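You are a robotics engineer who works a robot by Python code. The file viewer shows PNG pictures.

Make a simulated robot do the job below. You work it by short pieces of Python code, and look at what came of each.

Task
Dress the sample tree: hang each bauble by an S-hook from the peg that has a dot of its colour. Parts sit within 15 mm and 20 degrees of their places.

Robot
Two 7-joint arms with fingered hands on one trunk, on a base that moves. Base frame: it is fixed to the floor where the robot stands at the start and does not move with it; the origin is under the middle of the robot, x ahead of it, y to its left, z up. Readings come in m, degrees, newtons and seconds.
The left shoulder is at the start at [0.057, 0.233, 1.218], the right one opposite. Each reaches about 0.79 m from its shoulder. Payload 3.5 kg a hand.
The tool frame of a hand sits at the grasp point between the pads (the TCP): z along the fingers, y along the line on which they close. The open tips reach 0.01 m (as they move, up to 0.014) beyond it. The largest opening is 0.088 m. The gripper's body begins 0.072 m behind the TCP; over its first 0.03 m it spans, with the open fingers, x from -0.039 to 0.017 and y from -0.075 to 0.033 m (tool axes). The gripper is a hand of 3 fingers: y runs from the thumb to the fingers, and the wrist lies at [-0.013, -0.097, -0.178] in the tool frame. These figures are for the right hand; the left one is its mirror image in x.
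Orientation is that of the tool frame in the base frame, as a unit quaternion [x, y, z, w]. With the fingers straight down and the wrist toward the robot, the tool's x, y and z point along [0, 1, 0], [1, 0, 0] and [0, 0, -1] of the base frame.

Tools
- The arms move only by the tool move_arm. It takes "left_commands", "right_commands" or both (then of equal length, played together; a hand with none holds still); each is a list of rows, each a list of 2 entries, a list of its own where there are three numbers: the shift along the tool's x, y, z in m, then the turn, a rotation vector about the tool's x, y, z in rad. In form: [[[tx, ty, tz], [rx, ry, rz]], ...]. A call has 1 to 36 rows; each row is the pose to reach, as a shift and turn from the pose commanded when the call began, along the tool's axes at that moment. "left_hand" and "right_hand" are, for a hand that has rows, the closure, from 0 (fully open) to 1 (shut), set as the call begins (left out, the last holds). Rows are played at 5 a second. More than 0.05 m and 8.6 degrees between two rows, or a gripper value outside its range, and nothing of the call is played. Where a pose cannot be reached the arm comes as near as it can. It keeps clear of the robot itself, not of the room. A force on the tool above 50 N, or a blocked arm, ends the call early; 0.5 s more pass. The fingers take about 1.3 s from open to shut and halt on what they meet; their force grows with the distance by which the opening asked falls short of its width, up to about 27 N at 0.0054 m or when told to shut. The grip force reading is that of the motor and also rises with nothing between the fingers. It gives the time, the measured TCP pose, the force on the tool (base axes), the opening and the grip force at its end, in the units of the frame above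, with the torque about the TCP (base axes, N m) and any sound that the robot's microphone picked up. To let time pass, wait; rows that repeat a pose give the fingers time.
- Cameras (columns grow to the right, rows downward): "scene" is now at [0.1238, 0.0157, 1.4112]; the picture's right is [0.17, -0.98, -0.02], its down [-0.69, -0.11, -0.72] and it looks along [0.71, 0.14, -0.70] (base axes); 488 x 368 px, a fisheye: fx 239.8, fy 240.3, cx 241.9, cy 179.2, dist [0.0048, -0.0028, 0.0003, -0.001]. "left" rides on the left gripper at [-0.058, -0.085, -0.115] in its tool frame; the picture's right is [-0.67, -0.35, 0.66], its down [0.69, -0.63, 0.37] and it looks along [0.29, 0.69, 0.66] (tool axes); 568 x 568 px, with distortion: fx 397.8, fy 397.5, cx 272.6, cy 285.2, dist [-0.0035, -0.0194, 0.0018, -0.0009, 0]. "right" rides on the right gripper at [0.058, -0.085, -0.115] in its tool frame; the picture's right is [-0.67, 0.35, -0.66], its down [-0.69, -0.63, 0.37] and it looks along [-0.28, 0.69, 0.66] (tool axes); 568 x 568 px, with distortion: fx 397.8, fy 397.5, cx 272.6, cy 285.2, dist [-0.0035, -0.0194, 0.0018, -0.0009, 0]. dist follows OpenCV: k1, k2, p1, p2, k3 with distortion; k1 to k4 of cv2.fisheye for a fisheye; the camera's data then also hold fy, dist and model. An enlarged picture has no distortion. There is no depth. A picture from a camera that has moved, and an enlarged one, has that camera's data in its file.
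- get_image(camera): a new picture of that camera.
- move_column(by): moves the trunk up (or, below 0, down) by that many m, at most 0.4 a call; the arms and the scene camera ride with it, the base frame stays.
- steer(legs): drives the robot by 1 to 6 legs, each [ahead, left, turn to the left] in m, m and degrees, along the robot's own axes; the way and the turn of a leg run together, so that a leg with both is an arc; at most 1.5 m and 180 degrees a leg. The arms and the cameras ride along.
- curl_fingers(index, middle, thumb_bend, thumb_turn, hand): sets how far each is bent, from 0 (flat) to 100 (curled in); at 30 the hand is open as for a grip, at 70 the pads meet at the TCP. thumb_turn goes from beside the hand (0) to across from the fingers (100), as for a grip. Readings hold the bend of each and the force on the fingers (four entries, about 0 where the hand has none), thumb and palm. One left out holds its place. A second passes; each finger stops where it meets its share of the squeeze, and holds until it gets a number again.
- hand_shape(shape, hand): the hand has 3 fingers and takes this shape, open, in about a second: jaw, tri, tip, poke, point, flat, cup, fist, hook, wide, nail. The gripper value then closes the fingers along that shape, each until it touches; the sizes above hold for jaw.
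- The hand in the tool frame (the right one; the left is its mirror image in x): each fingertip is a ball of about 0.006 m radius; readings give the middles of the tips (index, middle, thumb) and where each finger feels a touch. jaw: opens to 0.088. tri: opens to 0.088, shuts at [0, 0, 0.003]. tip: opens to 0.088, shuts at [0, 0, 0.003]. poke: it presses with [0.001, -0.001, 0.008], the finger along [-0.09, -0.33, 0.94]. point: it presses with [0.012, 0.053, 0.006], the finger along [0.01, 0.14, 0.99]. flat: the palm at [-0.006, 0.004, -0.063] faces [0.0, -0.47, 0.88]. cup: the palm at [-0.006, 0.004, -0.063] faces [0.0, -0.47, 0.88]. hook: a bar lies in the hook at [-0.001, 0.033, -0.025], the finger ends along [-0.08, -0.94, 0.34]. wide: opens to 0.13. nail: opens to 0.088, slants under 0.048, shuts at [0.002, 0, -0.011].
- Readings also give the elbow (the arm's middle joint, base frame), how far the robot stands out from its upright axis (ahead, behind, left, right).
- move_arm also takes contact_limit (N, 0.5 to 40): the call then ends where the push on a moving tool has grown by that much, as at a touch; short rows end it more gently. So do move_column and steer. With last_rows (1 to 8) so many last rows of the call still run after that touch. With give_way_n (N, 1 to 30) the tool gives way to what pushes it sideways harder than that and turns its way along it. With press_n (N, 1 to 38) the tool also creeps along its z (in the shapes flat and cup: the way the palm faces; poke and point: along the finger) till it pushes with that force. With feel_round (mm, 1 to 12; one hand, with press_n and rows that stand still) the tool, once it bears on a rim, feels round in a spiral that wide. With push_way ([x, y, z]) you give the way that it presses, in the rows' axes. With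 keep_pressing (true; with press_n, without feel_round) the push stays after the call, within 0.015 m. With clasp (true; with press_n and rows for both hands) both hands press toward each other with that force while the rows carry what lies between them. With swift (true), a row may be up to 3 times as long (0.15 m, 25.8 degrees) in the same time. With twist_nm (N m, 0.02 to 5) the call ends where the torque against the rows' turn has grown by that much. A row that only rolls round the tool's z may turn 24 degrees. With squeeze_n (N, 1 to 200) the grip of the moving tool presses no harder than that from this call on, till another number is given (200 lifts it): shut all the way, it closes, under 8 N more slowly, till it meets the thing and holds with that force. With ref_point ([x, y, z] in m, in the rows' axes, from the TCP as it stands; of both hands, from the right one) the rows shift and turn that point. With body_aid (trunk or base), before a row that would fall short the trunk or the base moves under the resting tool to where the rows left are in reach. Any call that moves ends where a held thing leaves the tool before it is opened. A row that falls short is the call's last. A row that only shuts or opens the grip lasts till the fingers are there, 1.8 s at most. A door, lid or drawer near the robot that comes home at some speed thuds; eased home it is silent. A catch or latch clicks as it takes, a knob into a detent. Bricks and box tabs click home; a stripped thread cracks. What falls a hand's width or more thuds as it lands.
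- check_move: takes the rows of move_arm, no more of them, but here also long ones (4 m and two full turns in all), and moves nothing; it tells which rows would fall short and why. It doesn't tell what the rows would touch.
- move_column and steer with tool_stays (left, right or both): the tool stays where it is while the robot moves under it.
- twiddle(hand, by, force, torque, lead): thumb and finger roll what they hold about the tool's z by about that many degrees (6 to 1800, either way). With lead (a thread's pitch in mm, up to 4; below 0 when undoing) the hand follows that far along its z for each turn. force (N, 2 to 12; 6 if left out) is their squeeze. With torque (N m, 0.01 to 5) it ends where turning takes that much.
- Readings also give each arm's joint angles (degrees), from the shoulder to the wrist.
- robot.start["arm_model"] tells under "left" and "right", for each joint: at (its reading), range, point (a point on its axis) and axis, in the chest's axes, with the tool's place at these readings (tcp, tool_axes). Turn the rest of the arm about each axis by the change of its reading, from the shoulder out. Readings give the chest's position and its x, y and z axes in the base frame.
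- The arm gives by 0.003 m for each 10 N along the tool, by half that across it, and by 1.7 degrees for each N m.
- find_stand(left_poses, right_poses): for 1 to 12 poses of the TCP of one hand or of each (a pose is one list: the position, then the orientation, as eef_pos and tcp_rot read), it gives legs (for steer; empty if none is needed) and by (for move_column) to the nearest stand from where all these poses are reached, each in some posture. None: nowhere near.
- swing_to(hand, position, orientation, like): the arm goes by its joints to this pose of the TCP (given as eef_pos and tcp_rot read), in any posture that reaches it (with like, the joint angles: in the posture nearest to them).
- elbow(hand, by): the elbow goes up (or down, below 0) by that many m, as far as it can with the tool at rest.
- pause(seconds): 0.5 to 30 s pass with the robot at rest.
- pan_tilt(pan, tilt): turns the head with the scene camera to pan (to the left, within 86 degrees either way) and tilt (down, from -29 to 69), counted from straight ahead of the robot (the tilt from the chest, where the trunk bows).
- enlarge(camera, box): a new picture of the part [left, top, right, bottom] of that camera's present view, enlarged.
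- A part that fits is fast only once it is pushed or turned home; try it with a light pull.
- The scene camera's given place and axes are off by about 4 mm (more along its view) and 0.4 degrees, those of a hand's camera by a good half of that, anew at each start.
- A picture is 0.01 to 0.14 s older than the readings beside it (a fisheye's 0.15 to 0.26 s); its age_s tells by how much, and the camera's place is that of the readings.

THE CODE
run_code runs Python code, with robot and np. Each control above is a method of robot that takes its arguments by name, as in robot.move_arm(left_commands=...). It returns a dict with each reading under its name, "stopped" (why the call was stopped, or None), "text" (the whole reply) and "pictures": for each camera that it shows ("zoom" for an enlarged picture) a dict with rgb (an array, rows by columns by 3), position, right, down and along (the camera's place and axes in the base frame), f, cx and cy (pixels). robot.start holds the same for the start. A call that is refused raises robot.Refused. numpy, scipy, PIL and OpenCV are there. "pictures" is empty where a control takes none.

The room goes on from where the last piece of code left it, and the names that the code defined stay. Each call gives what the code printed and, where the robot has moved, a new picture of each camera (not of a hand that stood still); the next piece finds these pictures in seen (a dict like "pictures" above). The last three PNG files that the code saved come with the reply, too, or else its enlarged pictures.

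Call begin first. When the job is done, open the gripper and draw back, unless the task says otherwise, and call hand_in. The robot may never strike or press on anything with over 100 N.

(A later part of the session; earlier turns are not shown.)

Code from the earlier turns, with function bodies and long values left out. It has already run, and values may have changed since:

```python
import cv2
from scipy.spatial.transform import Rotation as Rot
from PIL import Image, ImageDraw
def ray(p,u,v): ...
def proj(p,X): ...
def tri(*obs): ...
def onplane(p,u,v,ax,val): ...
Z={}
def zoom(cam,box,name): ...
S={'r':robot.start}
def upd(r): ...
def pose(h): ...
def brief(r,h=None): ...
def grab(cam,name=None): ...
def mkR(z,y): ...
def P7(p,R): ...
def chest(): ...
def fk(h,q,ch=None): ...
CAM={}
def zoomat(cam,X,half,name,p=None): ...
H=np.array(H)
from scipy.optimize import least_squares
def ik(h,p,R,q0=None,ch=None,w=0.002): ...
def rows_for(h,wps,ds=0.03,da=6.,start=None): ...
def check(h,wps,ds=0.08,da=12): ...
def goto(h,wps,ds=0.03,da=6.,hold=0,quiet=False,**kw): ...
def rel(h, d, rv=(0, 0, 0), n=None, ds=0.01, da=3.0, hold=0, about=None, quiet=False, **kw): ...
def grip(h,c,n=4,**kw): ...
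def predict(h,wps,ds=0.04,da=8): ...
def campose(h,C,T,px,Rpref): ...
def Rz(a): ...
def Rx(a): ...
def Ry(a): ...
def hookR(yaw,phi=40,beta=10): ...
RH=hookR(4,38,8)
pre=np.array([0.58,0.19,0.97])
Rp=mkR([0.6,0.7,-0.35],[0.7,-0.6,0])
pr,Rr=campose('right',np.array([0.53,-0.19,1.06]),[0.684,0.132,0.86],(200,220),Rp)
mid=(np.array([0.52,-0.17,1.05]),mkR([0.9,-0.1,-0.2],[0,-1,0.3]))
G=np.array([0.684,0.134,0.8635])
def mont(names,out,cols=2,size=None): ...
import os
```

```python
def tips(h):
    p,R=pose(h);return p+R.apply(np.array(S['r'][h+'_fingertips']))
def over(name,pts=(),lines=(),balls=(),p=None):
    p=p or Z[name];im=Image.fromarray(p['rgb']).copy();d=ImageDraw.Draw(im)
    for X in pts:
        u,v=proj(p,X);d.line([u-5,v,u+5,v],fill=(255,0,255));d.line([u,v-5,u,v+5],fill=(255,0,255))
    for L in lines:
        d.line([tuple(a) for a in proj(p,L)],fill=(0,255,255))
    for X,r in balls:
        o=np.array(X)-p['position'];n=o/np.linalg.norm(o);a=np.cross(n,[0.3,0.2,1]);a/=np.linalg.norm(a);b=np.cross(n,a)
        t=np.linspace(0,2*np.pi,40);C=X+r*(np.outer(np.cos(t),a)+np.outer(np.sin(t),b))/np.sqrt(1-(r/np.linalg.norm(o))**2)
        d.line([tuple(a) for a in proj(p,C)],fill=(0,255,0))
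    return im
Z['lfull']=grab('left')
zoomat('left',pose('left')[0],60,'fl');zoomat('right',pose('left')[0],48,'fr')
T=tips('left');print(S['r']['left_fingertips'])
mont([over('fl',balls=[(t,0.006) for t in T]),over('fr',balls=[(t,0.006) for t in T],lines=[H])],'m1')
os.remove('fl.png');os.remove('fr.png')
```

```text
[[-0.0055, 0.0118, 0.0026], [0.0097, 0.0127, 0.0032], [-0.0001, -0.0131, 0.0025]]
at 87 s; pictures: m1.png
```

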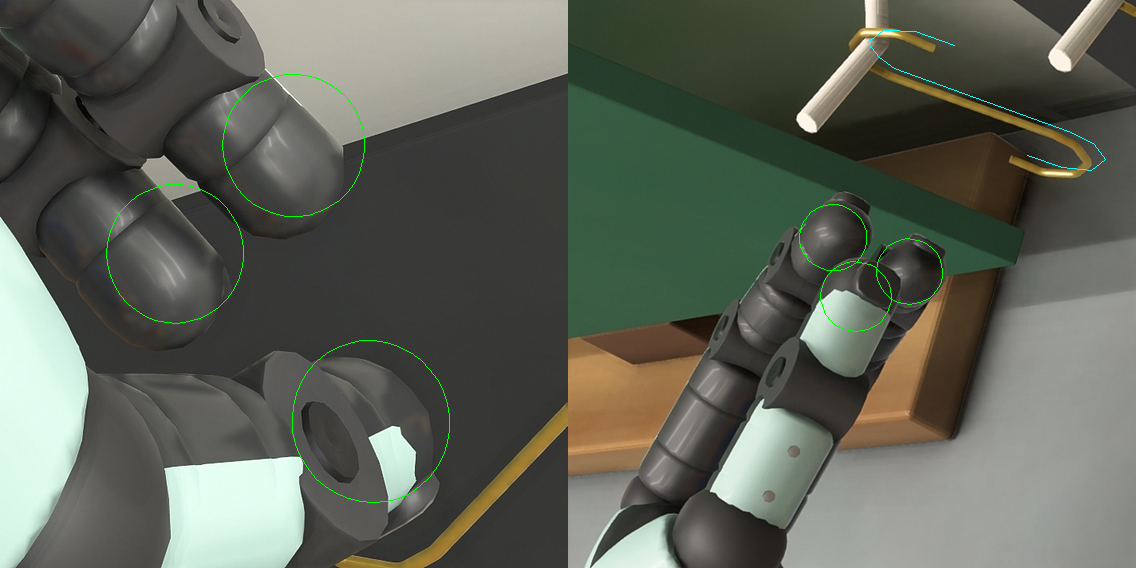

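```python
Z['hr_']=Z['hr']
OBS=[ # (picture, camera, point, u, v)
('l1','left','p1',286,338),('r1','right','p1',163,131),('hl','left','p1',264,256),('hr','right','p1',133,320),('hr2','right','p1',188,247),('lfull','left','p1',408,401),('s1','scene','p1',139,161),('hs','scene','p1',230,222),
('l1','left','p2',360,265),('r1','right','p2',248,204),('hl','left','p2',488,15),('hr','right','p2',385,258),('h2l','left','p2',419,346),('lfull','left','p2',464,545),('s1','scene','p2',219,165),('hs','scene','p2',363,230),
('l1','left','p3',437,187),('r1','right','p3',326,271),('h2r','right','p3',489,179),('s1','scene','p3',299,170),
('l1','left','p4',517,106),('r1','right','p4',398,333),('r2','right','p4',282,348),('s1','scene','p4',381,175),
('hl','left','u1',256,208),('hr','right','u1',260,246),('hl2','left','u1',493,420),
('hl','left','d1',263,342),('hr','right','d1',335,357),('hs','scene','d1',221,271),
('hl','left','d2',468,128),('h2l','left','d2',119,197),('h2r','right','d2',366,305),
('l2','left','tb',283,262),('tb1','left','tb',155,302),('s2','scene','tb',266,279),
('l2','left','ts',340,497),('ts1','left','ts',101,295),('s2','scene','ts',224,360)]
FOBS=[('fl','left',0,276,171),('fl','left',1,163,285),('fl','left',2,353,435),('fr','right',0,263,237),('fr','right',1,340,276),('fr','right',2,290,295)]
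T0=T.copy()
def adj(p,dt,dr,dp=np.zeros(3),dq=np.zeros(3)):
    M=np.stack([p['right'],p['down'],p['along']],1);M2=Rot.from_rotvec(dq).as_matrix()@M@Rot.from_rotvec(dr).as_matrix()
    q=dict(p);q['position']=np.array(p['position'])+M@dt+dp;q['right'],q['down'],q['along']=M2.T;return q
def key(n): return tuple(np.round(Z[n]['position'],4))
def bundle(OBS,FOBS):
    names=sorted({o[2] for o in OBS});ks=sorted({key(o[0]) for o in OBS}|{key(o[0]) for o in FOBS});cams=['left','right','scene']
    X0=np.array([tri(*[(Z[o[0]],o[3],o[4]) for o in OBS if o[2]==n])[0] for n in names])
    def un(x): return x[:18].reshape(3,6),x[18:18+6*len(ks)].reshape(-1,6),X0+x[18+6*len(ks):].reshape(-1,3)
    def cam(n,c,C,N): i=cams.index(c);k=ks.index(key(n));return adj(Z[n],C[i,:3],C[i,3:],N[k,:3],N[k,3:])
    def f(x):
        C,N,X=un(x);r=[]
        for n,c,pn,u,v in OBS: r+=list((proj(cam(n,c,C,N),X[names.index(pn)])-[u,v])/(1.5 if Z[n]['f']>500 else 0.7))
        kf=ks.index(key('fl'))
        for n,c,i,u,v in FOBS:
            p=cam(n,c,C,N);Xf=T0[i]+N[kf,:3]+np.cross(N[kf,3:],T0[i]-Z['fl']['position']);r+=list((proj(p,Xf)-[u,v])/(0.0006*p['f']/np.linalg.norm(Xf-p['position'])))
        sc=np.array([[.002]*3+[.004]*3]*2+[[.004]*3+[.007]*3]);r+=list((C/sc).ravel());r+=list((N/np.array([.0007]*3+[.0017]*3)).ravel())
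        return np.array(r)
    s=least_squares(f,np.zeros(18+6*len(ks)+3*len(names)),x_scale=0.001);C,N,X=un(s.x)
    print('rms',np.sqrt(np.mean(s.fun**2)),'max',np.abs(s.fun).max());print(C*1000);print(N*1000)
    return dict(zip(cams,C)),dict(zip(names,X)),dict(zip(ks,N))
CAL,PT,NN=bundle(OBS,FOBS)
for k,v in PT.items(): print(k,v)
```

```text
rms 0.3534318456754378 max 1.578406893124483
[[ 1.5146 -1.897  -1.05    2.2845 -1.5117 -0.7131]
 [ 0.3186  0.3864  0.1107  1.2512 -1.3888 -1.3958]
 [ 3.0249  0.6433 -3.416   1.814   6.4572 -7.3035]]
[[-0.0327  0.0035  0.0865 -0.3112 -0.3499  0.2798]
 [-0.0365 -0.1117 -0.0295 -0.2519  0.141  -0.2411]
 [-0.1311  0.2338 -0.1221  0.4839  0.5883  0.5961]
 [ 0.0749  0.0886  0.0078  0.3192 -0.0917 -0.1068]
 [ 0.2864 -0.0677  0.0585  0.0901 -0.7438 -0.0711]
 [-0.0139 -0.0315  0.2218 -0.196  -0.2533 -0.1537]
 [-0.1847  0.0605  0.0699 -0.1724  0.1011  0.1845]
 [ 0.0731 -0.1212 -0.1156 -0.2262 -0.1204 -0.163 ]
 [-0.0356 -0.0544 -0.1773 -0.3872  0.0507 -0.117 ]]
d1 [0.6806 0.1381 0.8457]
d2 [0.6857 0.0784 0.8456]
p1 [0.6616 0.128  0.8927]
p2 [0.6666 0.0683 0.8928]
p3 [0.6712 0.0083 0.8933]
p4 [ 0.6767 -0.0515  0.8922]
tb [0.6324 0.3084 1.0185]
ts [0.6272 0.3762 0.9111]
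u1 [0.6821 0.121  0.8794]
at 87 s; pictures: none, as the robot has not moved
```

```python
def corr(p,cam):
    if p.get('corr'): return p
    q=adj(p,CAL[cam][:3],CAL[cam][3:]);q['corr']=True;q['cam']=cam;return q
for n in list(Z):
    p=Z[n];cam='scene' if p['rgb'].shape[1]==488 else None
    if cam is None: cam='left' if n in ('l1','l2','hl','bl','bl2','l5','g1','tb1','ts1','h2l','hl2','lfull','fl','j2') else 'right'
    Z[n]=corr(p,cam)
def zoom(cam,box,name,save=False):
    p=corr(robot.enlarge(camera=cam,box=[float(b) for b in box])['pictures']['zoom'],cam);Z[name]=p
    if save: Image.fromarray(p['rgb']).save(name+'.png')
    return p
def grab(cam,name=None):
    p=corr(robot.get_image(camera=cam)['pictures'][cam],cam)
    if name: Z[name]=p
    return p
def zoomat(cam,X,half,name,p=None):
    p=p or grab(cam)
    u,v=proj(p,X);Hh,W=p['rgb'].shape[:2]
    u=min(max(u,half),W-half);v=min(max(v,half),Hh-half)
    return zoom(cam,[u-half,v-half,u+half,v+half],name)
nrm=Rz(4.7).apply([1,0,0]);V=[]
for uv in [(397,296),(436,272),(433,221),(397,181),(349,171),(322,180),(192,306),(168,317),(122,303),(89,264),(89,222),(119,197)]:
    o,d=ray(Z['h2l'],*uv);V.append(o+d*((PT['d2']-o)@nrm)/(d@nrm))
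V=np.array(V);c=V.mean(0);L=Rz(-4.7).apply(V-c);print(c);print(L*1000)
HM=(L-L[::-1])/2;HM[:,0]=0;print(HM*1000);print(np.linalg.norm(np.diff(HM,axis=0),axis=1)*1000)
def goldmask(rgb):
    h=cv2.cvtColor(rgb,cv2.COLOR_RGB2HSV).astype(int)
    return (h[...,0]>=17)&(h[...,0]<=32)&(h[...,1]>110)&(h[...,2]>70)
def segdist(P,A,B):
    AB=B-A;t=np.clip(((P[:,None]-A)*AB).sum(2)/np.maximum((AB**2).sum(1),1e-9),0,1);return np.linalg.norm(P[:,None]-(A+t[...,None]*AB),axis=2).min(1)
def fitwire(model,names,c0,R0,gates=(0.005,0.0025,0.0014),prior=(0.01,0.5),mask=goldmask):
    pix={n:np.argwhere(mask(Z[n]['rgb']))[:,::-1].astype(float) for n in names};x=np.zeros(6)
    W=lambda x:(Rot.from_rotvec(x[3:])*R0).apply(model)+c0+x[:3]
    sc={n:Z[n]['f']/((c0-Z[n]['position'])@Z[n]['along']) for n in names}
    for g in gates:
        sel={}
        for n in names:
            uv=proj(Z[n],W(x));P=pix[n];P=P[(P>uv.min(0)-g*sc[n]).all(1)&(P<uv.max(0)+g*sc[n]).all(1)]
            if len(P): P=P[segdist(P,uv[:-1],uv[1:])<g*sc[n]]
            sel[n]=P[np.random.RandomState(0).permutation(len(P))[:500]]
        def f(x):
            r=[x[:3]/prior[0]*0.3,x[3:]/prior[1]*0.3]
            for n in names:
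                if len(sel[n]): uv=proj(Z[n],W(x));r.append(segdist(sel[n],uv[:-1],uv[1:])/sc[n]*1000)
            return np.concatenate(r)
        s=least_squares(f,x,loss='soft_l1',f_scale=0.8,x_scale=[.001]*3+[.05]*3);x=s.x
    R=Rot.from_rotvec(x[3:])*R0
    print('fit c',c0+x[:3],'zyx',np.round(R.as_euler('ZYX',degrees=True),1),'rms mm %.2f'%np.sqrt(np.mean(s.fun[6:]**2)),[len(sel[n]) for n in names])
    return c0+x[:3],R,W(x)
hc,hR,hW=fitwire(HM,['hl2','hr2','hl'],c+PT['d1']-PT['d2'],Rz(4.7))
mont([over('hl2',lines=[hW]),over('hr2',lines=[hW])],'m1')
```

```text
[0.6864 0.0701 0.8622]
[[  0.      -8.5841  16.6002]
 [  0.      -5.9587  23.1217]
 [  0.       0.6172  25.4787]
 [  0.       6.233   22.8966]
 [  0.       8.2385  17.0491]
 [  0.       7.4954  12.9007]
 [  0.      -7.3367 -12.7815]
 [  0.      -8.5252 -16.9887]
 [  0.      -6.0039 -22.991 ]
 [  0.      -0.185  -25.5256]
 [  0.       5.5533 -22.8897]
 [  0.       8.4563 -16.8705]]
[[  0.      -8.5202  16.7353]
 [  0.      -5.756   23.0057]
 [  0.       0.4011  25.5021]
 [  0.       6.1185  22.9438]
 [  0.       8.3818  17.0189]
 [  0.       7.416   12.8411]
 [  0.      -7.416  -12.8411]
 [  0.      -8.3818 -17.0189]
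 [  0.      -6.1185 -22.9438]
 [  0.      -0.4011 -25.5021]
 [  0.       5.756  -23.0057]
 [  0.       8.5202 -16.7353]]
[ 6.8526  6.6439  6.2636  6.3425  4.288  29.6575  4.288   6.3425  6.2636  6.6439  6.8526]
fit c [0.6812 0.1296 0.8628] zyx [ 5.3 -0.1 -0. ] rms mm 0.47 [500, 500, 500]
at 87 s; pictures: m1.png
```

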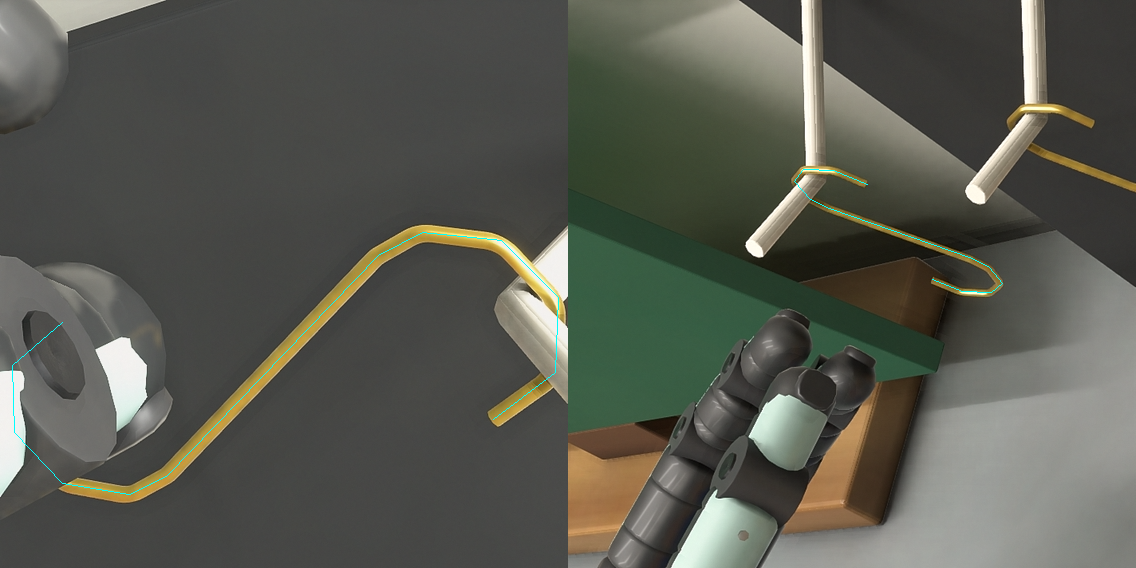

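```python
SH=np.array([0,0.5,0.866])
def hookgrasp(hc,hR,RH,delta=0.0065):
    g=hc+hR.apply(SH)*delta
    return g-RH.apply([0,-0.0003,0.003])
def intool(h,X):
    p,R=pose(h);return R.inv().apply(np.array(X)-p)
def look_hook(hc,hR,half=(75,55),extra=[]):
    zoomat('left',hc,half[0],'L');zoomat('right',hc,half[1],'R')
    hc,hR,hW=fitwire(HM,['L','R']+extra,hc,hR)
    T=tips('left');mont([over('L',lines=[hW],balls=[(t,0.006) for t in T]),over('R',lines=[hW],balls=[(t,0.006) for t in T])],'m1')
    print('shank in tool mm',intool('left',hW[5])*1000,intool('left',hW[6])*1000,'tips',intool('left',hW[0])*1000,intool('left',hW[-1])*1000)
    return hc,hR,hW
tg=hookgrasp(hc,hR,RH);print(tg)
goto('left',[(tg-RH.apply([0,0,0.035]),RH),(tg-RH.apply([0,0,0.012]),RH)],ds=0.006,hold=2)
hc,hR,hW=look_hook(hc,hR)
```

```text
[0.6786 0.1347 0.8678]
left pos [0.6698, 0.1415, 0.8646] q [0.067, 0.64, -0.36, 0.675] F [0.5, -0.4, 0.1] open 0.0132 gf 0.2 J [56.4, 44.1, -66.0, 92.7, 128.1, 69.2, 17.1] elb [0.3037, 0.3884, 0.9419]
 err mm [ 1.0923  0.2595 -1.2109] deg 0.49
fit c [0.6816 0.1305 0.8617] zyx [ 5.6 -0.5  1.2] rms mm 0.49 [500, 500]
shank in tool mm [-8.5268 -0.3475 12.8666] [20.7551 -0.1545 17.5674] tips [ -5.4993 -12.4573  23.5115] [17.7276 11.9554  6.9225]
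at 89 s; pictures: scene, left, m1.png
```

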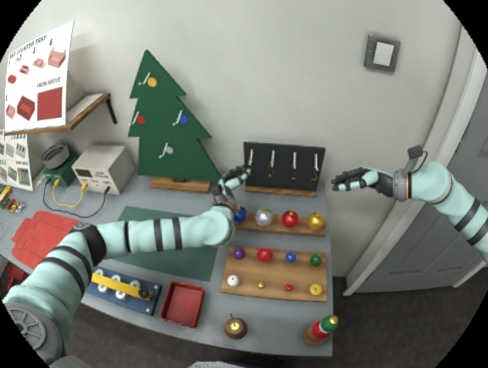

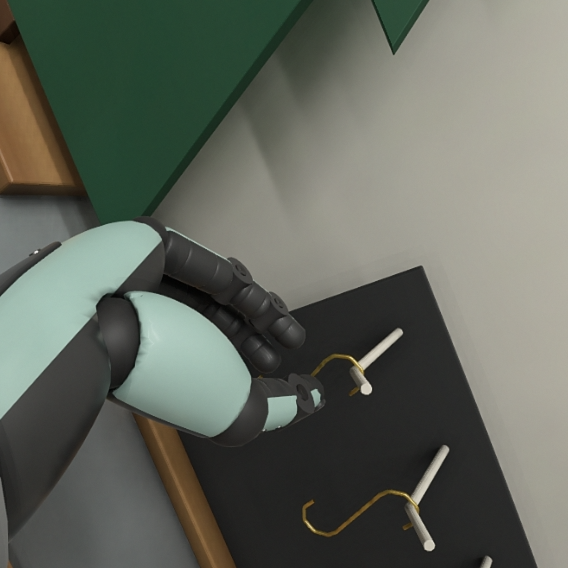

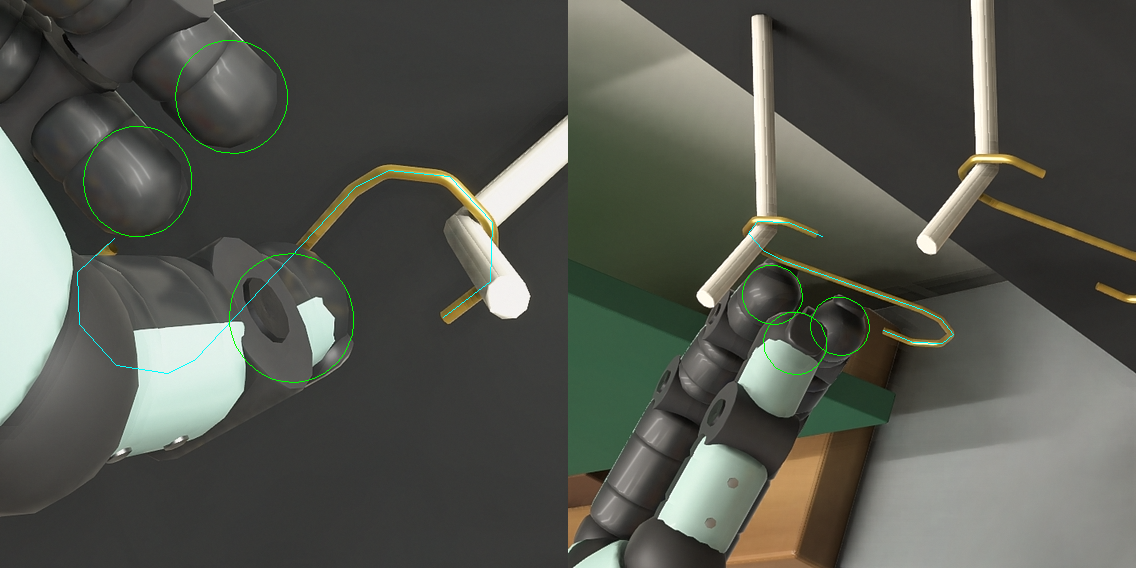

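```python
def relt(h,d,n=3,hold=2,rv=(0,0,0),**kw):
    rows=[[(np.array(d)*k/n).tolist(),(np.radians(rv)*k/n).tolist()] for k in range(1,n+1)];rows+=[rows[-1]]*hold
    r=upd(robot.move_arm(**{h+'_commands':rows},**kw));brief(r,h);return r
relt('left',[-0.0004,0,0.0114],n=4)
hc,hR,hW=look_hook(hc,hR)
```

```text
left pos [0.6791, 0.1362, 0.8671] q [0.067, 0.64, -0.36, 0.675] F [0.2, -0.8, 0.0] open 0.0132 gf 0.1 J [57.5, 42.6, -65.8, 90.4, 129.0, 68.2, 17.0] elb [0.3077, 0.3792, 0.9413]
fit c [0.6806 0.1286 0.8638] zyx [ 4.9 -0.1  0.1] rms mm 0.45 [500, 500]
shank in tool mm [-8.7155 -3.2093  2.4683] [20.5448 -3.726   7.278 ] tips [ -6.0025 -15.4971  12.9934] [17.8318  8.5618 -3.2471]
at 90 s; pictures: scene, left, m1.png
```

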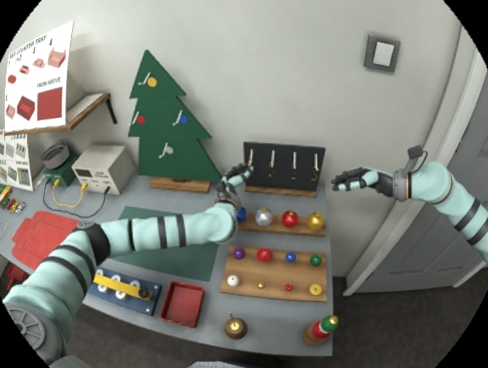

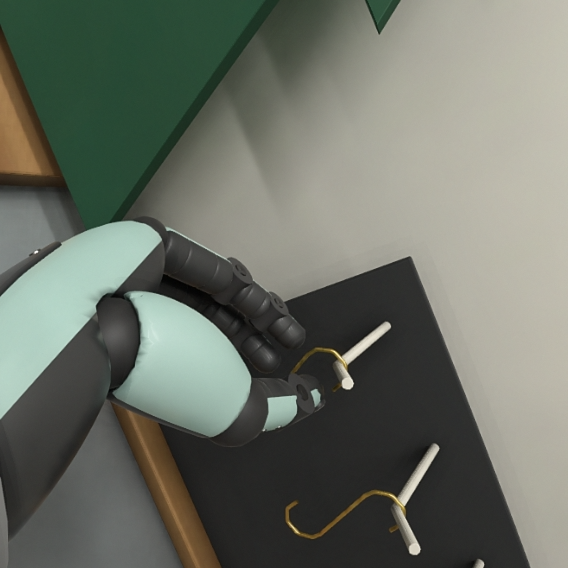

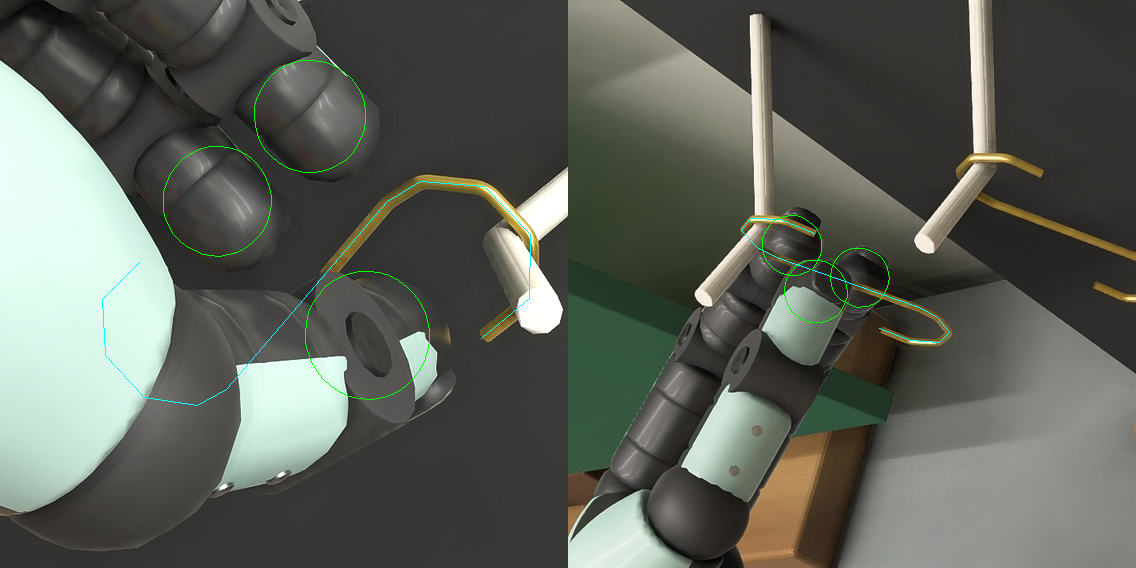

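```python
# redo the left camera's offset against its own fingertips, with the nominal mount (free of the readings' noise)
def uncorr(p):
    c=CAL[p['cam']];q=adj(p,np.zeros(3),-c[3:]);M=np.stack([q['right'],q['down'],q['along']],1);q['position']=q['position']-M@c[:3];q['corr']=False;return q
def tool_from_cam(p,h):
    Rc=Rot.from_matrix(np.stack([p['right'],p['down'],p['along']],1));R=Rc*CAM[h][1].inv();return np.array(p['position'])-R.apply(CAM[h][0]),R
for n in list(Z): Z[n]=uncorr(Z[n])
pp,RR=tool_from_cam(Z['fl'],'left');T0=pp+RR.apply([[-0.005,0.0122,0.003],[0.009,0.0127,0.0034],[0,-0.0131,0.0028]])
CAL,PT,NN=bundle(OBS,FOBS)
for n in list(Z): Z[n]=corr(Z[n],Z[n]['cam'])
def fuse(p,h):
    # one pose estimate from the tool reading and the camera reading; the camera is then put at its fixed place on it
    p1,R1=tool_from_cam(p,h);p2,R2=pose(h)
    R=R2*Rot.from_rotvec((R2.inv()*R1).as_rotvec()/2);return (p1+p2)/2,R
EST={}
def corr(p,cam):
    if p.get('corr'): return p
    if cam!='scene':
        t,R=fuse(p,cam);EST[cam]=(t,R);p=dict(p);p['position']=t+R.apply(CAM[cam][0]);p['right'],p['down'],p['along']=(R*CAM[cam][1]).as_matrix().T
    q=adj(p,CAL[cam][:3],CAL[cam][3:]);q['corr']=True;q['cam']=cam;return q
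def est(h): grab(h);return EST[h]
def tips(h):
    p,R=EST[h];return p+R.apply(np.array(S['r'][h+'_fingertips']))
def intool(h,X):
    p,R=EST[h];return R.inv().apply(np.array(X)-p)
relt('left',[0,-0.001,0.0005],n=1)
grip('left',1.0,n=8,squeeze_n=6)
hc,hR,hW=look_hook(hc,hR)
```

```text
rms 0.4088039554188059 max 1.9478074879995542
[[ 1.2149 -1.6387 -0.8411  2.6843 -0.9908 -1.0205]
 [ 0.5473  0.2993  0.2763  1.2997 -1.2581 -1.6485]
 [ 3.087   0.6821 -3.4261  1.8052  6.5804 -7.567 ]]
[[-0.0317  0.0065  0.0895 -0.3146 -0.3646  0.3024]
 [-0.0382 -0.1168 -0.0332 -0.2657  0.1531 -0.2572]
 [-0.1788  0.241  -0.1602  0.4886  0.7915  0.6301]
 [ 0.064   0.0338  0.0073  0.2244 -0.0951 -0.2032]
 [ 0.2986 -0.1052  0.0593  0.0297 -0.755  -0.1088]
 [-0.0108 -0.0019  0.2404 -0.2563 -0.284  -0.1445]
 [-0.2149  0.1518  0.1376 -0.1998  0.0802  0.2732]
 [ 0.108  -0.1449 -0.1264 -0.2778 -0.1487 -0.2372]
 [ 0.0038 -0.0642 -0.2143 -0.4589  0.0094 -0.2083]]
left pos [0.6792, 0.1357, 0.8673] q [0.067, 0.64, -0.36, 0.675] F [-0.2, -0.9, 0.0] open 0.0132 gf 0.0 J [57.6, 42.5, -65.8, 90.4, 129.1, 68.2, 16.9] elb [0.3077, 0.3792, 0.9413]
left open 0.0 gf 6.3 ff [0.0, 0.0, 0.0, 0.1, 0.0, 0.0] tips [[-0.0039, 0.0008, 0.0042], [0.0088, 0.0025, 0.0032], [-0.0002, -0.0025, 0.002]] bend [71.0, 71.0, 70.0, 100.0] None
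fit c [0.6844 0.1248 0.8668] zyx [-33.5  -7.    2.7] rms mm 0.76 [500, 500]
shank in tool mm [-10.1511  -2.4552  10.4593] [19.3632 -5.1093  9.2661] tips [ -6.9648 -18.5445  10.7876] [16.1769 10.9801  8.9377]
at 93 s; pictures: scene, left, m1.png
```

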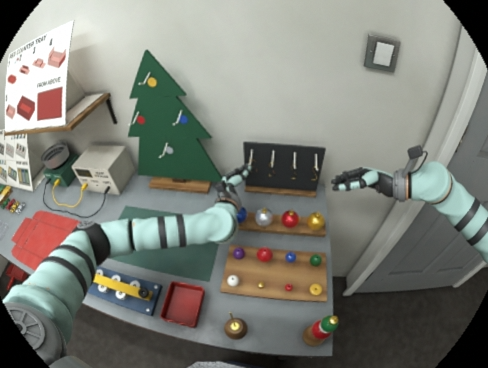

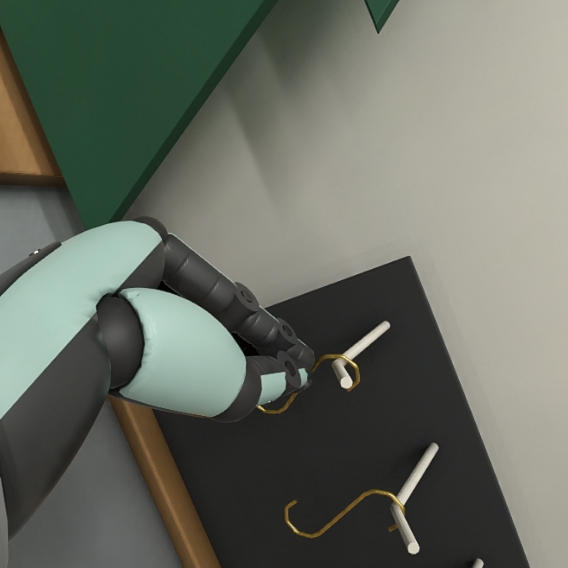

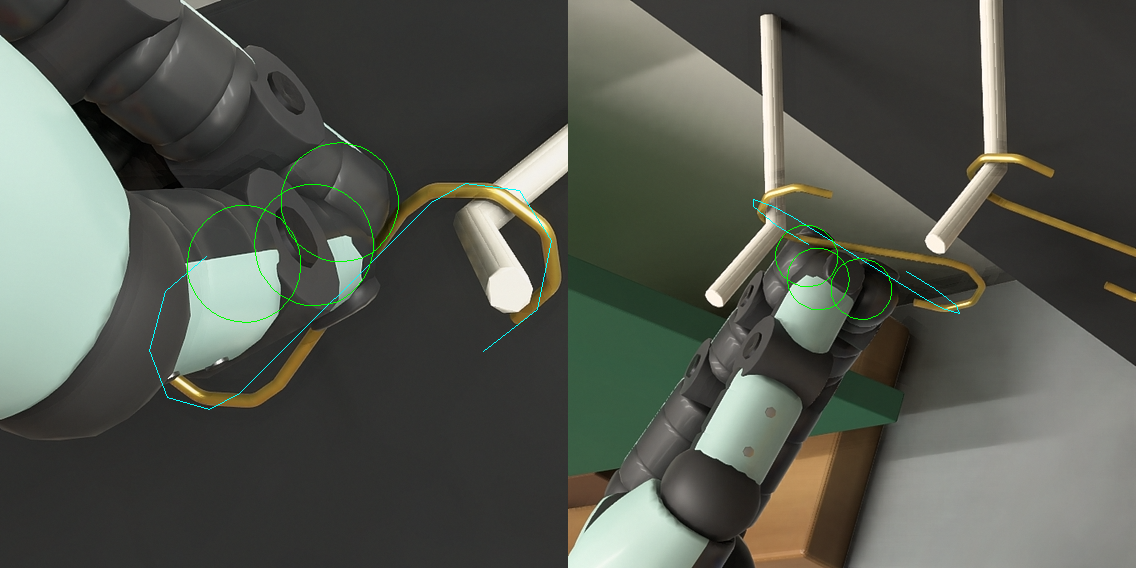

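```python
relt('left',[0,0,-0.03],n=10)
grip('left',0.85,n=5)
def curl(h,**kw):
    r=upd(robot.curl_fingers(hand=h,**kw))
    print(kw,'open',r[h+'_opening'],'gf',r[h+'_gripper_force'],'ff',r[h+'_finger forces'],'tips',(np.array(r[h+'_fingertips'])*1000).round(1).tolist(),'bend',r[h+'_bend']);return r
for b in [65,68,69,70,71,72,74]:
    curl('left',index=b,middle=b,thumb_bend=b)
curl('left',index=64,middle=64,thumb_bend=64)
hc,hR,hW=look_hook(np.array([0.6812,0.1296,0.8628]),Rz(5))
```

```text
left pos [0.6545, 0.1523, 0.8624] q [0.067, 0.64, -0.36, 0.675] F [-0.3, 0.3, 0.0] open 0.0 gf 6.3 J [54.9, 46.7, -66.7, 96.4, 126.9, 70.9, 17.3] elb [0.2928, 0.4023, 0.9424]
left open 0.0117 gf 0.0 ff [0.0, 0.0, 0.0, 0.1, 0.1, 0.0] tips [[-0.0048, 0.0132, 0.0041], [0.0096, 0.0128, 0.0034], [0.0004, -0.0141, 0.0029]] bend [64.0, 64.0, 65.0, 100.0] None
{'index': 65, 'middle': 65, 'thumb_bend': 65} open 0.0101 gf 0.1 ff [0.0, 0.1, 0.1, 0.1, 0.1, 0.1] tips [[-5.9, 12.4, 3.9], [8.6, 11.9, 3.6], [0.0, -13.9, 3.1]] bend [64.0, 65.0, 65.0, 100.0]
{'index': 68, 'middle': 68, 'thumb_bend': 68} open 0.003 gf 0.0 ff [0.0, 0.0, 0.1, 0.1, 0.1, 0.0] tips [[-5.2, 9.3, 3.4], [8.8, 8.0, 2.9], [-1.2, -8.4, 2.5]] bend [67.0, 68.0, 68.0, 100.0]
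{'index': 69, 'middle': 69, 'thumb_bend': 69} open 0.0009 gf 0.0 ff [0.0, 0.0, 0.0, 0.0, 0.1, 0.0] tips [[-5.5, 7.2, 2.8], [8.7, 6.8, 2.8], [-1.5, -7.8, 3.3]] bend [69.0, 68.0, 69.0, 100.0]
{'index': 70, 'middle': 70, 'thumb_bend': 70} open 0.0 gf 0.0 ff [0.0, 0.1, 0.0, 0.1, 0.0, 0.1] tips [[-5.0, 6.5, 4.0], [8.9, 5.6, 2.4], [-1.3, -6.7, 3.0]] bend [69.0, 70.0, 70.0, 100.0]
{'index': 71, 'middle': 71, 'thumb_bend': 71} open 0.0 gf 0.0 ff [0.1, 0.0, 0.0, 0.1, 0.0, 0.0] tips [[-5.0, 6.5, 4.0], [9.2, 3.9, 2.0], [-1.1, -5.7, 2.1]] bend [69.0, 71.0, 71.0, 100.0]
{'index': 72, 'middle': 72, 'thumb_bend': 72} open 0.0 gf 0.0 ff [0.1, 0.1, 0.1, 0.0, 0.0, 0.0] tips [[-5.2, 6.8, 3.7], [8.9, 3.1, 0.5], [-1.5, -4.0, 1.8]] bend [70.0, 72.0, 72.0, 100.0]
{'index': 74, 'middle': 74, 'thumb_bend': 74} open 0.0 gf 0.1 ff [0.1, 0.0, 0.0, 0.1, 0.0, 0.0] tips [[-5.3, 5.2, 4.2], [9.1, 0.0, -1.4], [-1.5, -2.4, 1.7]] bend [70.0, 74.0, 72.0, 100.0]
{'index': 64, 'middle': 64, 'thumb_bend': 64} open 0.0109 gf 0.0 ff [0.0, 0.0, 0.0, 0.1, 0.1, 0.1] tips [[-5.6, 11.6, 3.1], [9.1, 11.6, 2.6], [0.4, -12.9, 3.7]] bend [65.0, 65.0, 65.0, 100.0]
fit c [0.6811 0.1296 0.8617] zyx [15.8  1.4  0.5] rms mm 0.45 [500, 500]
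shank in tool mm [-7.0587 -1.2891 30.9828] [21.9301 -0.194  37.1488] tips [ -4.6841 -11.3516  43.72  ] [19.5555  9.8686 24.4117]
at 105 s; pictures: scene, left, m1.png
```

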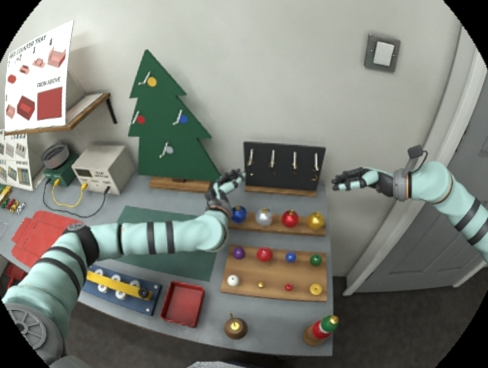

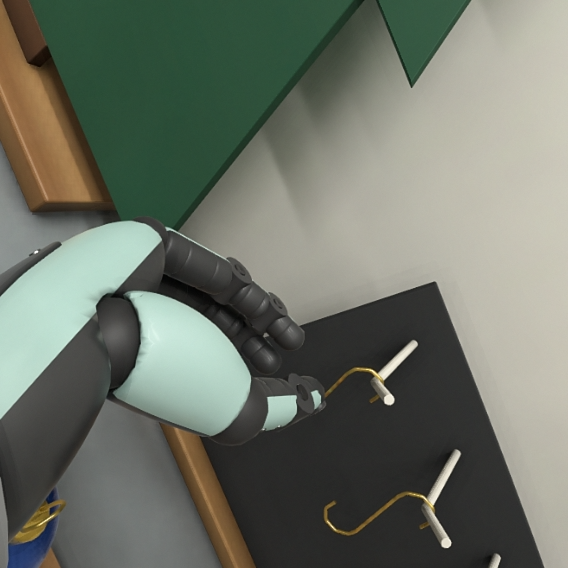

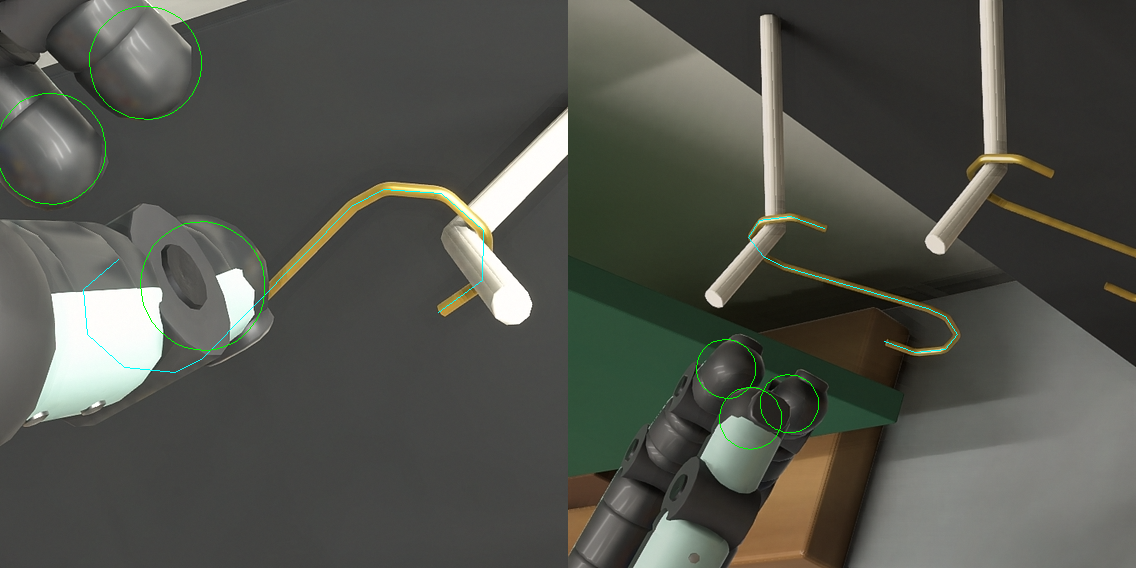

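```python
def shank_at(hW,x=0.0):
    a,b=intool('left',hW[5]),intool('left',hW[6]);return a+(b-a)*(x-a[0])/(b[0]-a[0]),(a+b)/2,(b-a)/(b[0]-a[0])
relt('left',[0,0,0],rv=(0,-4,0),n=2)
hc,hR,hW=look_hook(hc,hR)
w,m,sl=shank_at(hW);print(w*1000,m*1000,sl)
relt('left',[m[0]-0.0065,w[1]+0.0003,w[2]-0.010],n=5)
hc,hR,hW=look_hook(hc,hR)
w,m,sl=shank_at(hW);print(w*1000,m*1000,sl)
```

```text
left pos [0.6547, 0.1516, 0.8618] q [0.053, 0.617, -0.361, 0.697] F [0.1, 0.6, 0.9] open 0.0113 gf 0.0 J [53.6, 44.4, -65.9, 94.5, 121.6, 73.2, 20.0] elb [0.2923, 0.3939, 0.9299]
fit c [0.6813 0.1301 0.8617] zyx [14.8  1.9 -0.5] rms mm 0.50 [500, 500]
shank in tool mm [-5.4641 -0.9506 31.2403] [23.8879 -0.5719 35.4689] tips [ -2.4656 -11.3126  43.6002] [20.8893  9.79   23.109 ]
[ 0.     -0.8801 32.0275] [ 9.2119 -0.7613 33.3546] [1.     0.0129 0.1441]
left pos [0.673, 0.1386, 0.8658] q [0.053, 0.617, -0.361, 0.697] F [0.3, 0.6, -0.3] open 0.0113 gf 0.1 J [55.9, 41.3, -65.5, 90.0, 123.2, 71.3, 20.0] elb [0.3032, 0.3784, 0.9317]
fit c [0.6811 0.1298 0.862 ] zyx [15.9  1.2  0.3] rms mm 0.46 [500, 500]
shank in tool mm [-7.8465 -0.6416  8.9361] [21.4778  0.4127 13.2416] tips [ -4.6695 -10.7667  21.4468] [18.3007 10.5378  0.7309]
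[ 0.     -0.3595 10.0882] [ 6.8156 -0.1144 11.0889] [1.     0.036  0.1468]
at 108 s; pictures: scene, left, m1.png
```

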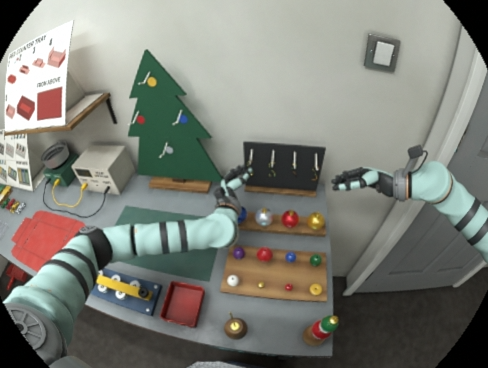

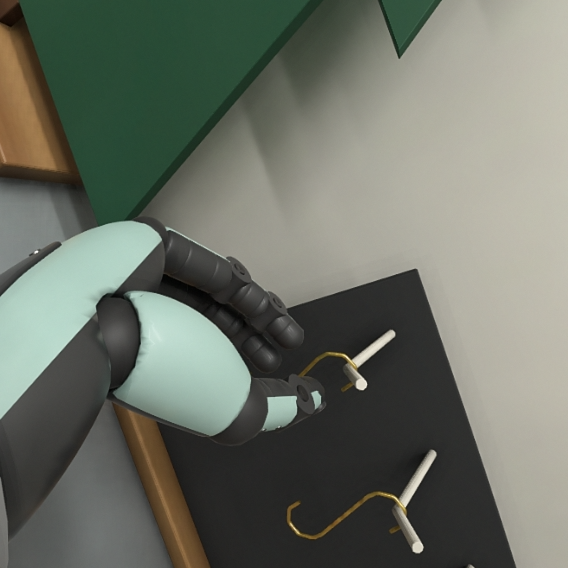

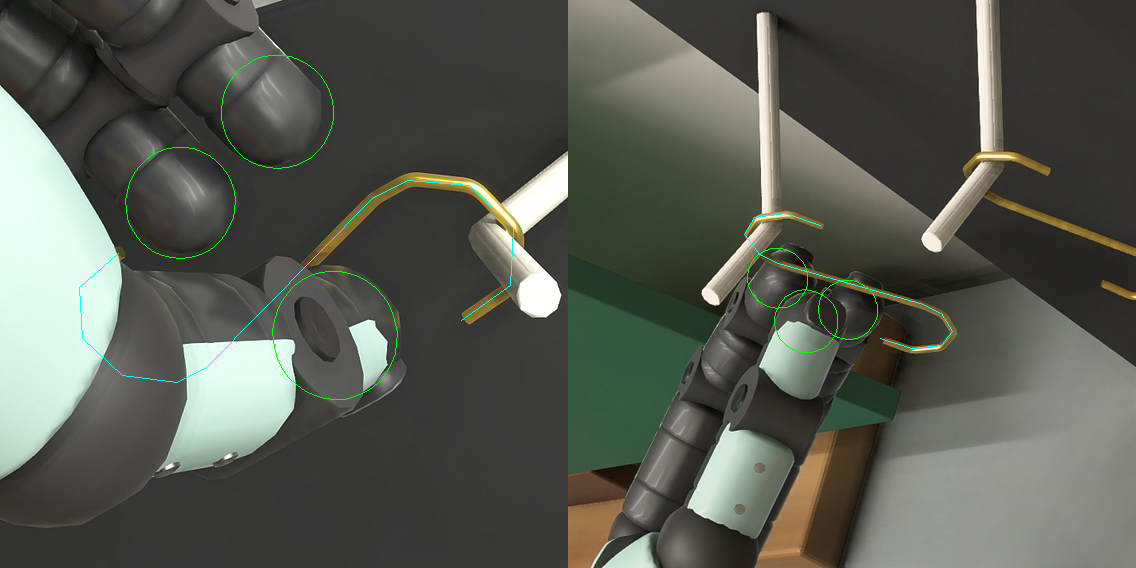

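```python
relt('left',[0,0,0.008],n=3)
curl('left',index=68,middle=68,thumb_bend=68)
hc,hR,hW=look_hook(hc,hR,half=(60,47))
w,m,sl=shank_at(hW);print(w*1000,m*1000,sl)
```

```text
left pos [0.679, 0.1341, 0.8683] q [0.053, 0.617, -0.361, 0.697] F [-0.3, -0.8, 0.2] open 0.0113 gf 0.1 J [56.7, 40.2, -65.4, 88.3, 123.7, 70.6, 20.1] elb [0.3076, 0.3692, 0.9307]
{'index': 68, 'middle': 68, 'thumb_bend': 68} open 0.0026 gf 0.0 ff [0.0, 0.1, 0.1, 0.0, 0.0, 0.0] tips [[-5.5, 6.3, 2.8], [9.5, 8.1, 3.3], [-0.2, -9.4, 3.0]] bend [69.0, 68.0, 68.0, 100.0]
fit c [0.6808 0.1291 0.8628] zyx [14.5  2.3 -1.5] rms mm 0.49 [500, 500]
shank in tool mm [-7.6317 -0.4999  0.9221] [21.6869 -0.6854  5.3884] tips [ -4.9297 -10.9441  13.2811] [18.9849  9.7589 -6.9707]
[ 0.     -0.5482  2.0847] [ 7.0276 -0.5926  3.1552] [ 1.     -0.0063  0.1523]
at 110 s; pictures: scene, left, m1.png
```

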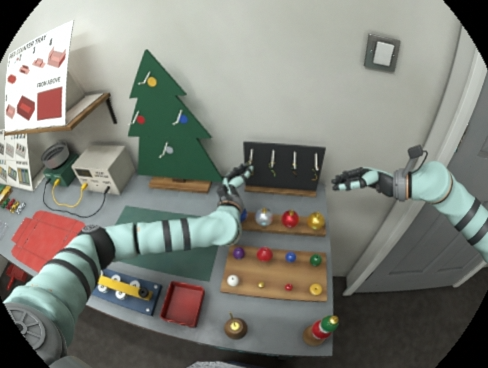

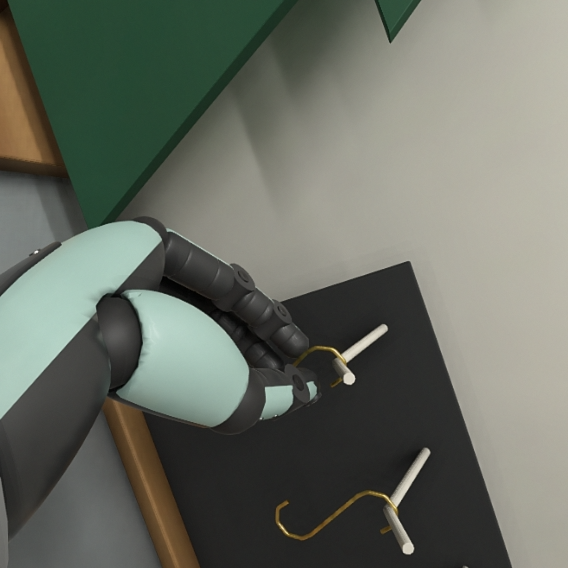

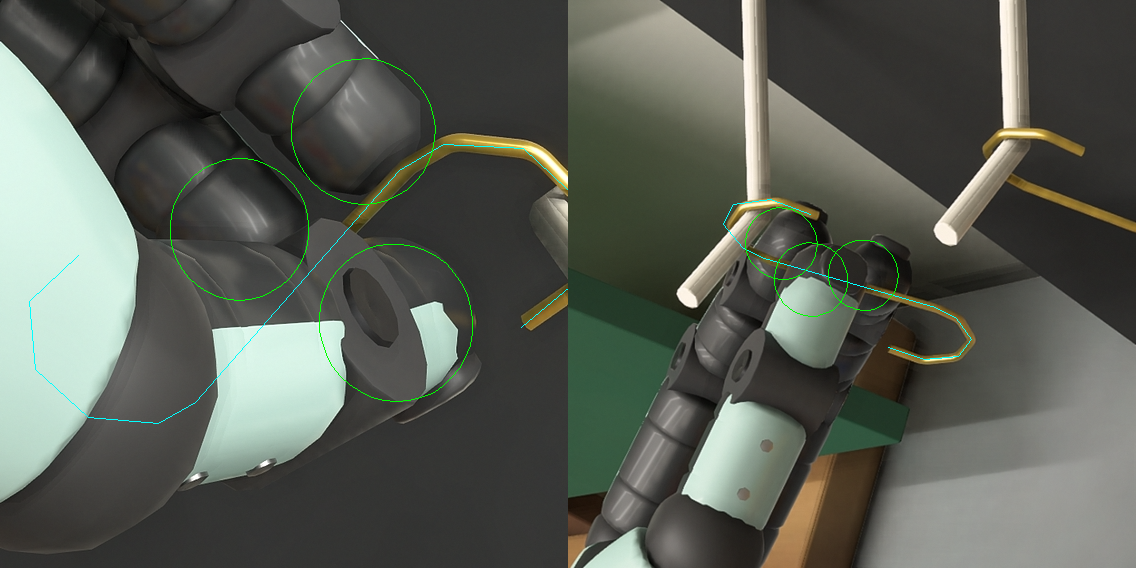

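```python
for b in [69,70,71]:
    r=curl('left',index=b,middle=b,thumb_bend=b)
print(r['text'])
hc,hR,hW=look_hook(hc,hR,half=(70,47))
w,m,sl=shank_at(hW);print(w*1000,m*1000,sl)
```

```text
{'index': 69, 'middle': 69, 'thumb_bend': 69} open 0.0006 gf 0.1 ff [0.0, 0.0, 0.0, 0.0, 0.0, 0.0] tips [[-5.5, 6.3, 2.8], [9.2, 7.1, 3.4], [-0.1, -8.0, 2.8]] bend [70.0, 69.0, 69.0, 100.0]
{'index': 70, 'middle': 70, 'thumb_bend': 70} open 0.0 gf 0.5 ff [0.0, 0.0, 0.0, 0.1, 0.2, 0.0] tips [[-5.7, 5.9, 3.7], [9.6, 5.5, 4.8], [0.0, -7.4, 2.6]] bend [70.0, 69.0, 70.0, 100.0]
{'index': 71, 'middle': 71, 'thumb_bend': 71} open 0.0 gf 0.1 ff [0.1, 0.0, 0.0, 0.0, 0.0, 0.1] tips [[-5.0, 4.9, 2.8], [9.6, 3.0, 1.1], [-0.2, -3.8, 1.8]] bend [71.0, 71.0, 70.0, 100.0]
clock: 113.2
left_eef_pos: [0.6789, 0.1341, 0.8683]
left_tcp_rot: [0.054, 0.618, -0.361, 0.696]
left_contact_force: [0.9, -0.2, -0.2]
left_mean force: [0.02, -0.26, 0.33]
left_moment: [-0.03, -0.01, 0.02]
left_opening: 0.0
left_gripper_force: 0.1
left_shape: fingers
left_bend: [71.0, 71.0, 70.0, 100.0]
left_finger forces: [0.1, 0.0, 0.0, 0.0, 0.0, 0.1]
left_fingertips: [[-0.005, 0.0049, 0.0028], [0.0096, 0.003, 0.0011], [-0.0002, -0.0038, 0.0018]]
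left_joint angles: [56.7, 40.3, -65.4, 88.3, 123.7, 70.6, 20.1]
left_elbow: [0.3074, 0.37, 0.9311]
right_eef_pos: [0.5448, -0.0826, 0.9683]
right_tcp_rot: [-0.578, -0.507, -0.237, 0.595]
right_contact_force: [0.0, -0.5, 0.6]
right_mean force: [-0.48, -0.1, 0.11]
right_moment: [0.0, -0.04, 0.01]
right_opening: 0.0076
right_gripper_force: 0.0
right_shape: jaw
right_bend: [66.0, 66.0, 67.0, 100.0]
right_finger forces: [0.0, 0.0, 0.1, 0.1, 0.0, 0.1]
right_fingertips: [[0.0049, 0.0098, 0.0031], [-0.0093, 0.0096, 0.0037], [-0.0002, -0.011, 0.0031]]
right_joint angles: [61.7, 62.5, -46.5, 98.8, -72.1, 45.9, -134.7]
right_elbow: [0.289, -0.4522, 1.0236]
trunk travel left (down, up): [-0.175, 0.28]
robot x, y, heading: [0.0011, 0.001, 0.2]
stands out: [0.693, 0.261, 0.439, 0.528]
chest position: [0.0369, -0.0007, 1.0957]
chest axes: [[0.978, 0.0001, -0.2087], [0.0, 1.0, 0.0004], [0.2087, -0.0004, 0.978]]
head pan, tilt: [13.9, 32.0]
fit c [0.681  0.1342 0.8634] zyx [20.2 -4.1  7.1] rms mm 0.69 [500, 500]
shank in tool mm [-10.1201   0.1328  -1.1156] [18.6961  6.0573  2.6379] tips [-5.2627 -8.6845 11.8378] [ 13.8387  14.8745 -10.3155]
[0.     2.2134 0.2026] [4.288  3.095  0.7612] [1.     0.2056 0.1303]
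at 113 s; pictures: scene, m1.png
```

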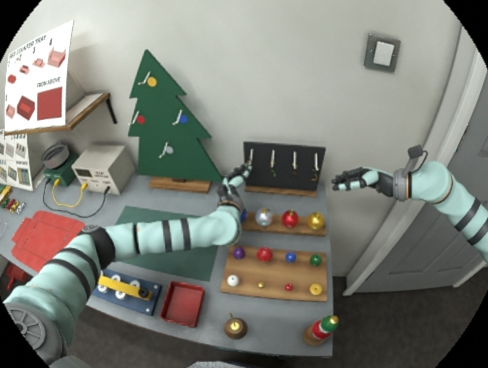

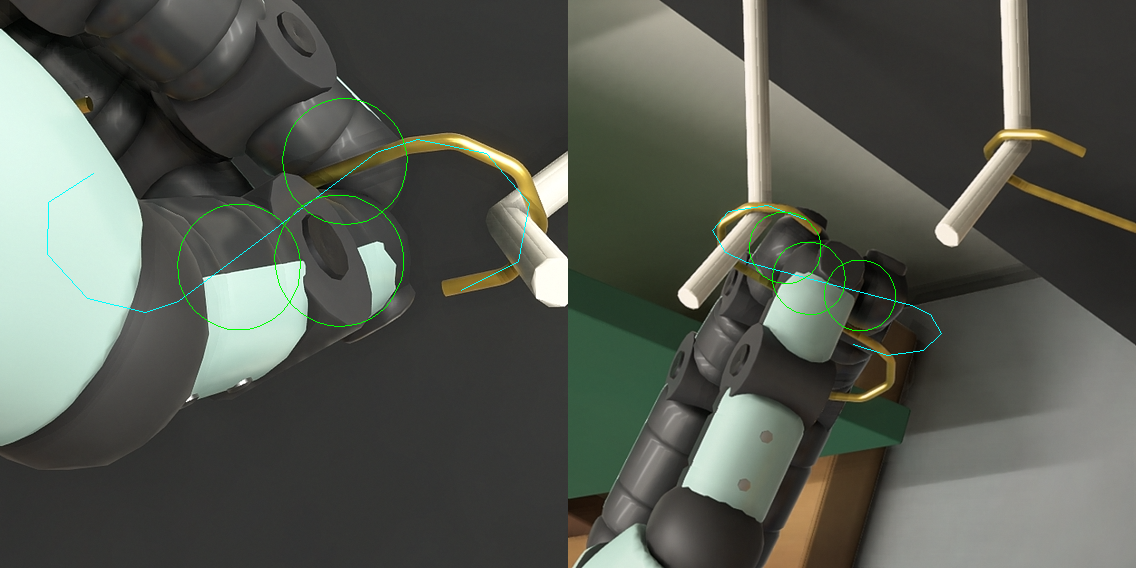

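```python
curl('left',index=66,middle=66,thumb_bend=66)
curl('left',index=64,middle=64,thumb_bend=64)
upd(robot.pause(seconds=3))
hc,hR,hW=look_hook(np.array([0.6812,0.1296,0.8622]),Rz(12),half=(70,47))
w,m,sl=shank_at(hW);print(w*1000,m*1000,sl)
```

```text
{'index': 66, 'middle': 66, 'thumb_bend': 66} open 0.0057 gf 0.2 ff [0.0, 0.0, 0.0, 0.1, 0.1, 0.0] tips [[-5.3, 9.5, 3.7], [9.4, 9.3, 2.2], [0.0, -10.7, 1.8]] bend [67.0, 66.0, 65.0, 100.0]
{'index': 64, 'middle': 64, 'thumb_bend': 64} open 0.0106 gf 0.0 ff [0.0, 0.1, 0.1, 0.1, 0.1, 0.1] tips [[-5.1, 12.1, 3.2], [9.3, 11.8, 3.3], [-0.3, -13.3, 1.9]] bend [64.0, 65.0, 63.0, 100.0]
fit c [0.6813 0.1294 0.8628] zyx [23.7  1.7  0. ] rms mm 0.51 [500, 500]
shank in tool mm [-7.6099 -1.2885  0.626 ] [21.4203  1.0456  6.2267] tips [-4.9071 -9.6811 14.4603] [18.7175  9.4383 -7.6075]
[ 0.     -0.6766  2.0942] [ 6.9052 -0.1214  3.4264] [1.     0.0804 0.1929]
at 118 s; pictures: scene, left, m1.png
```

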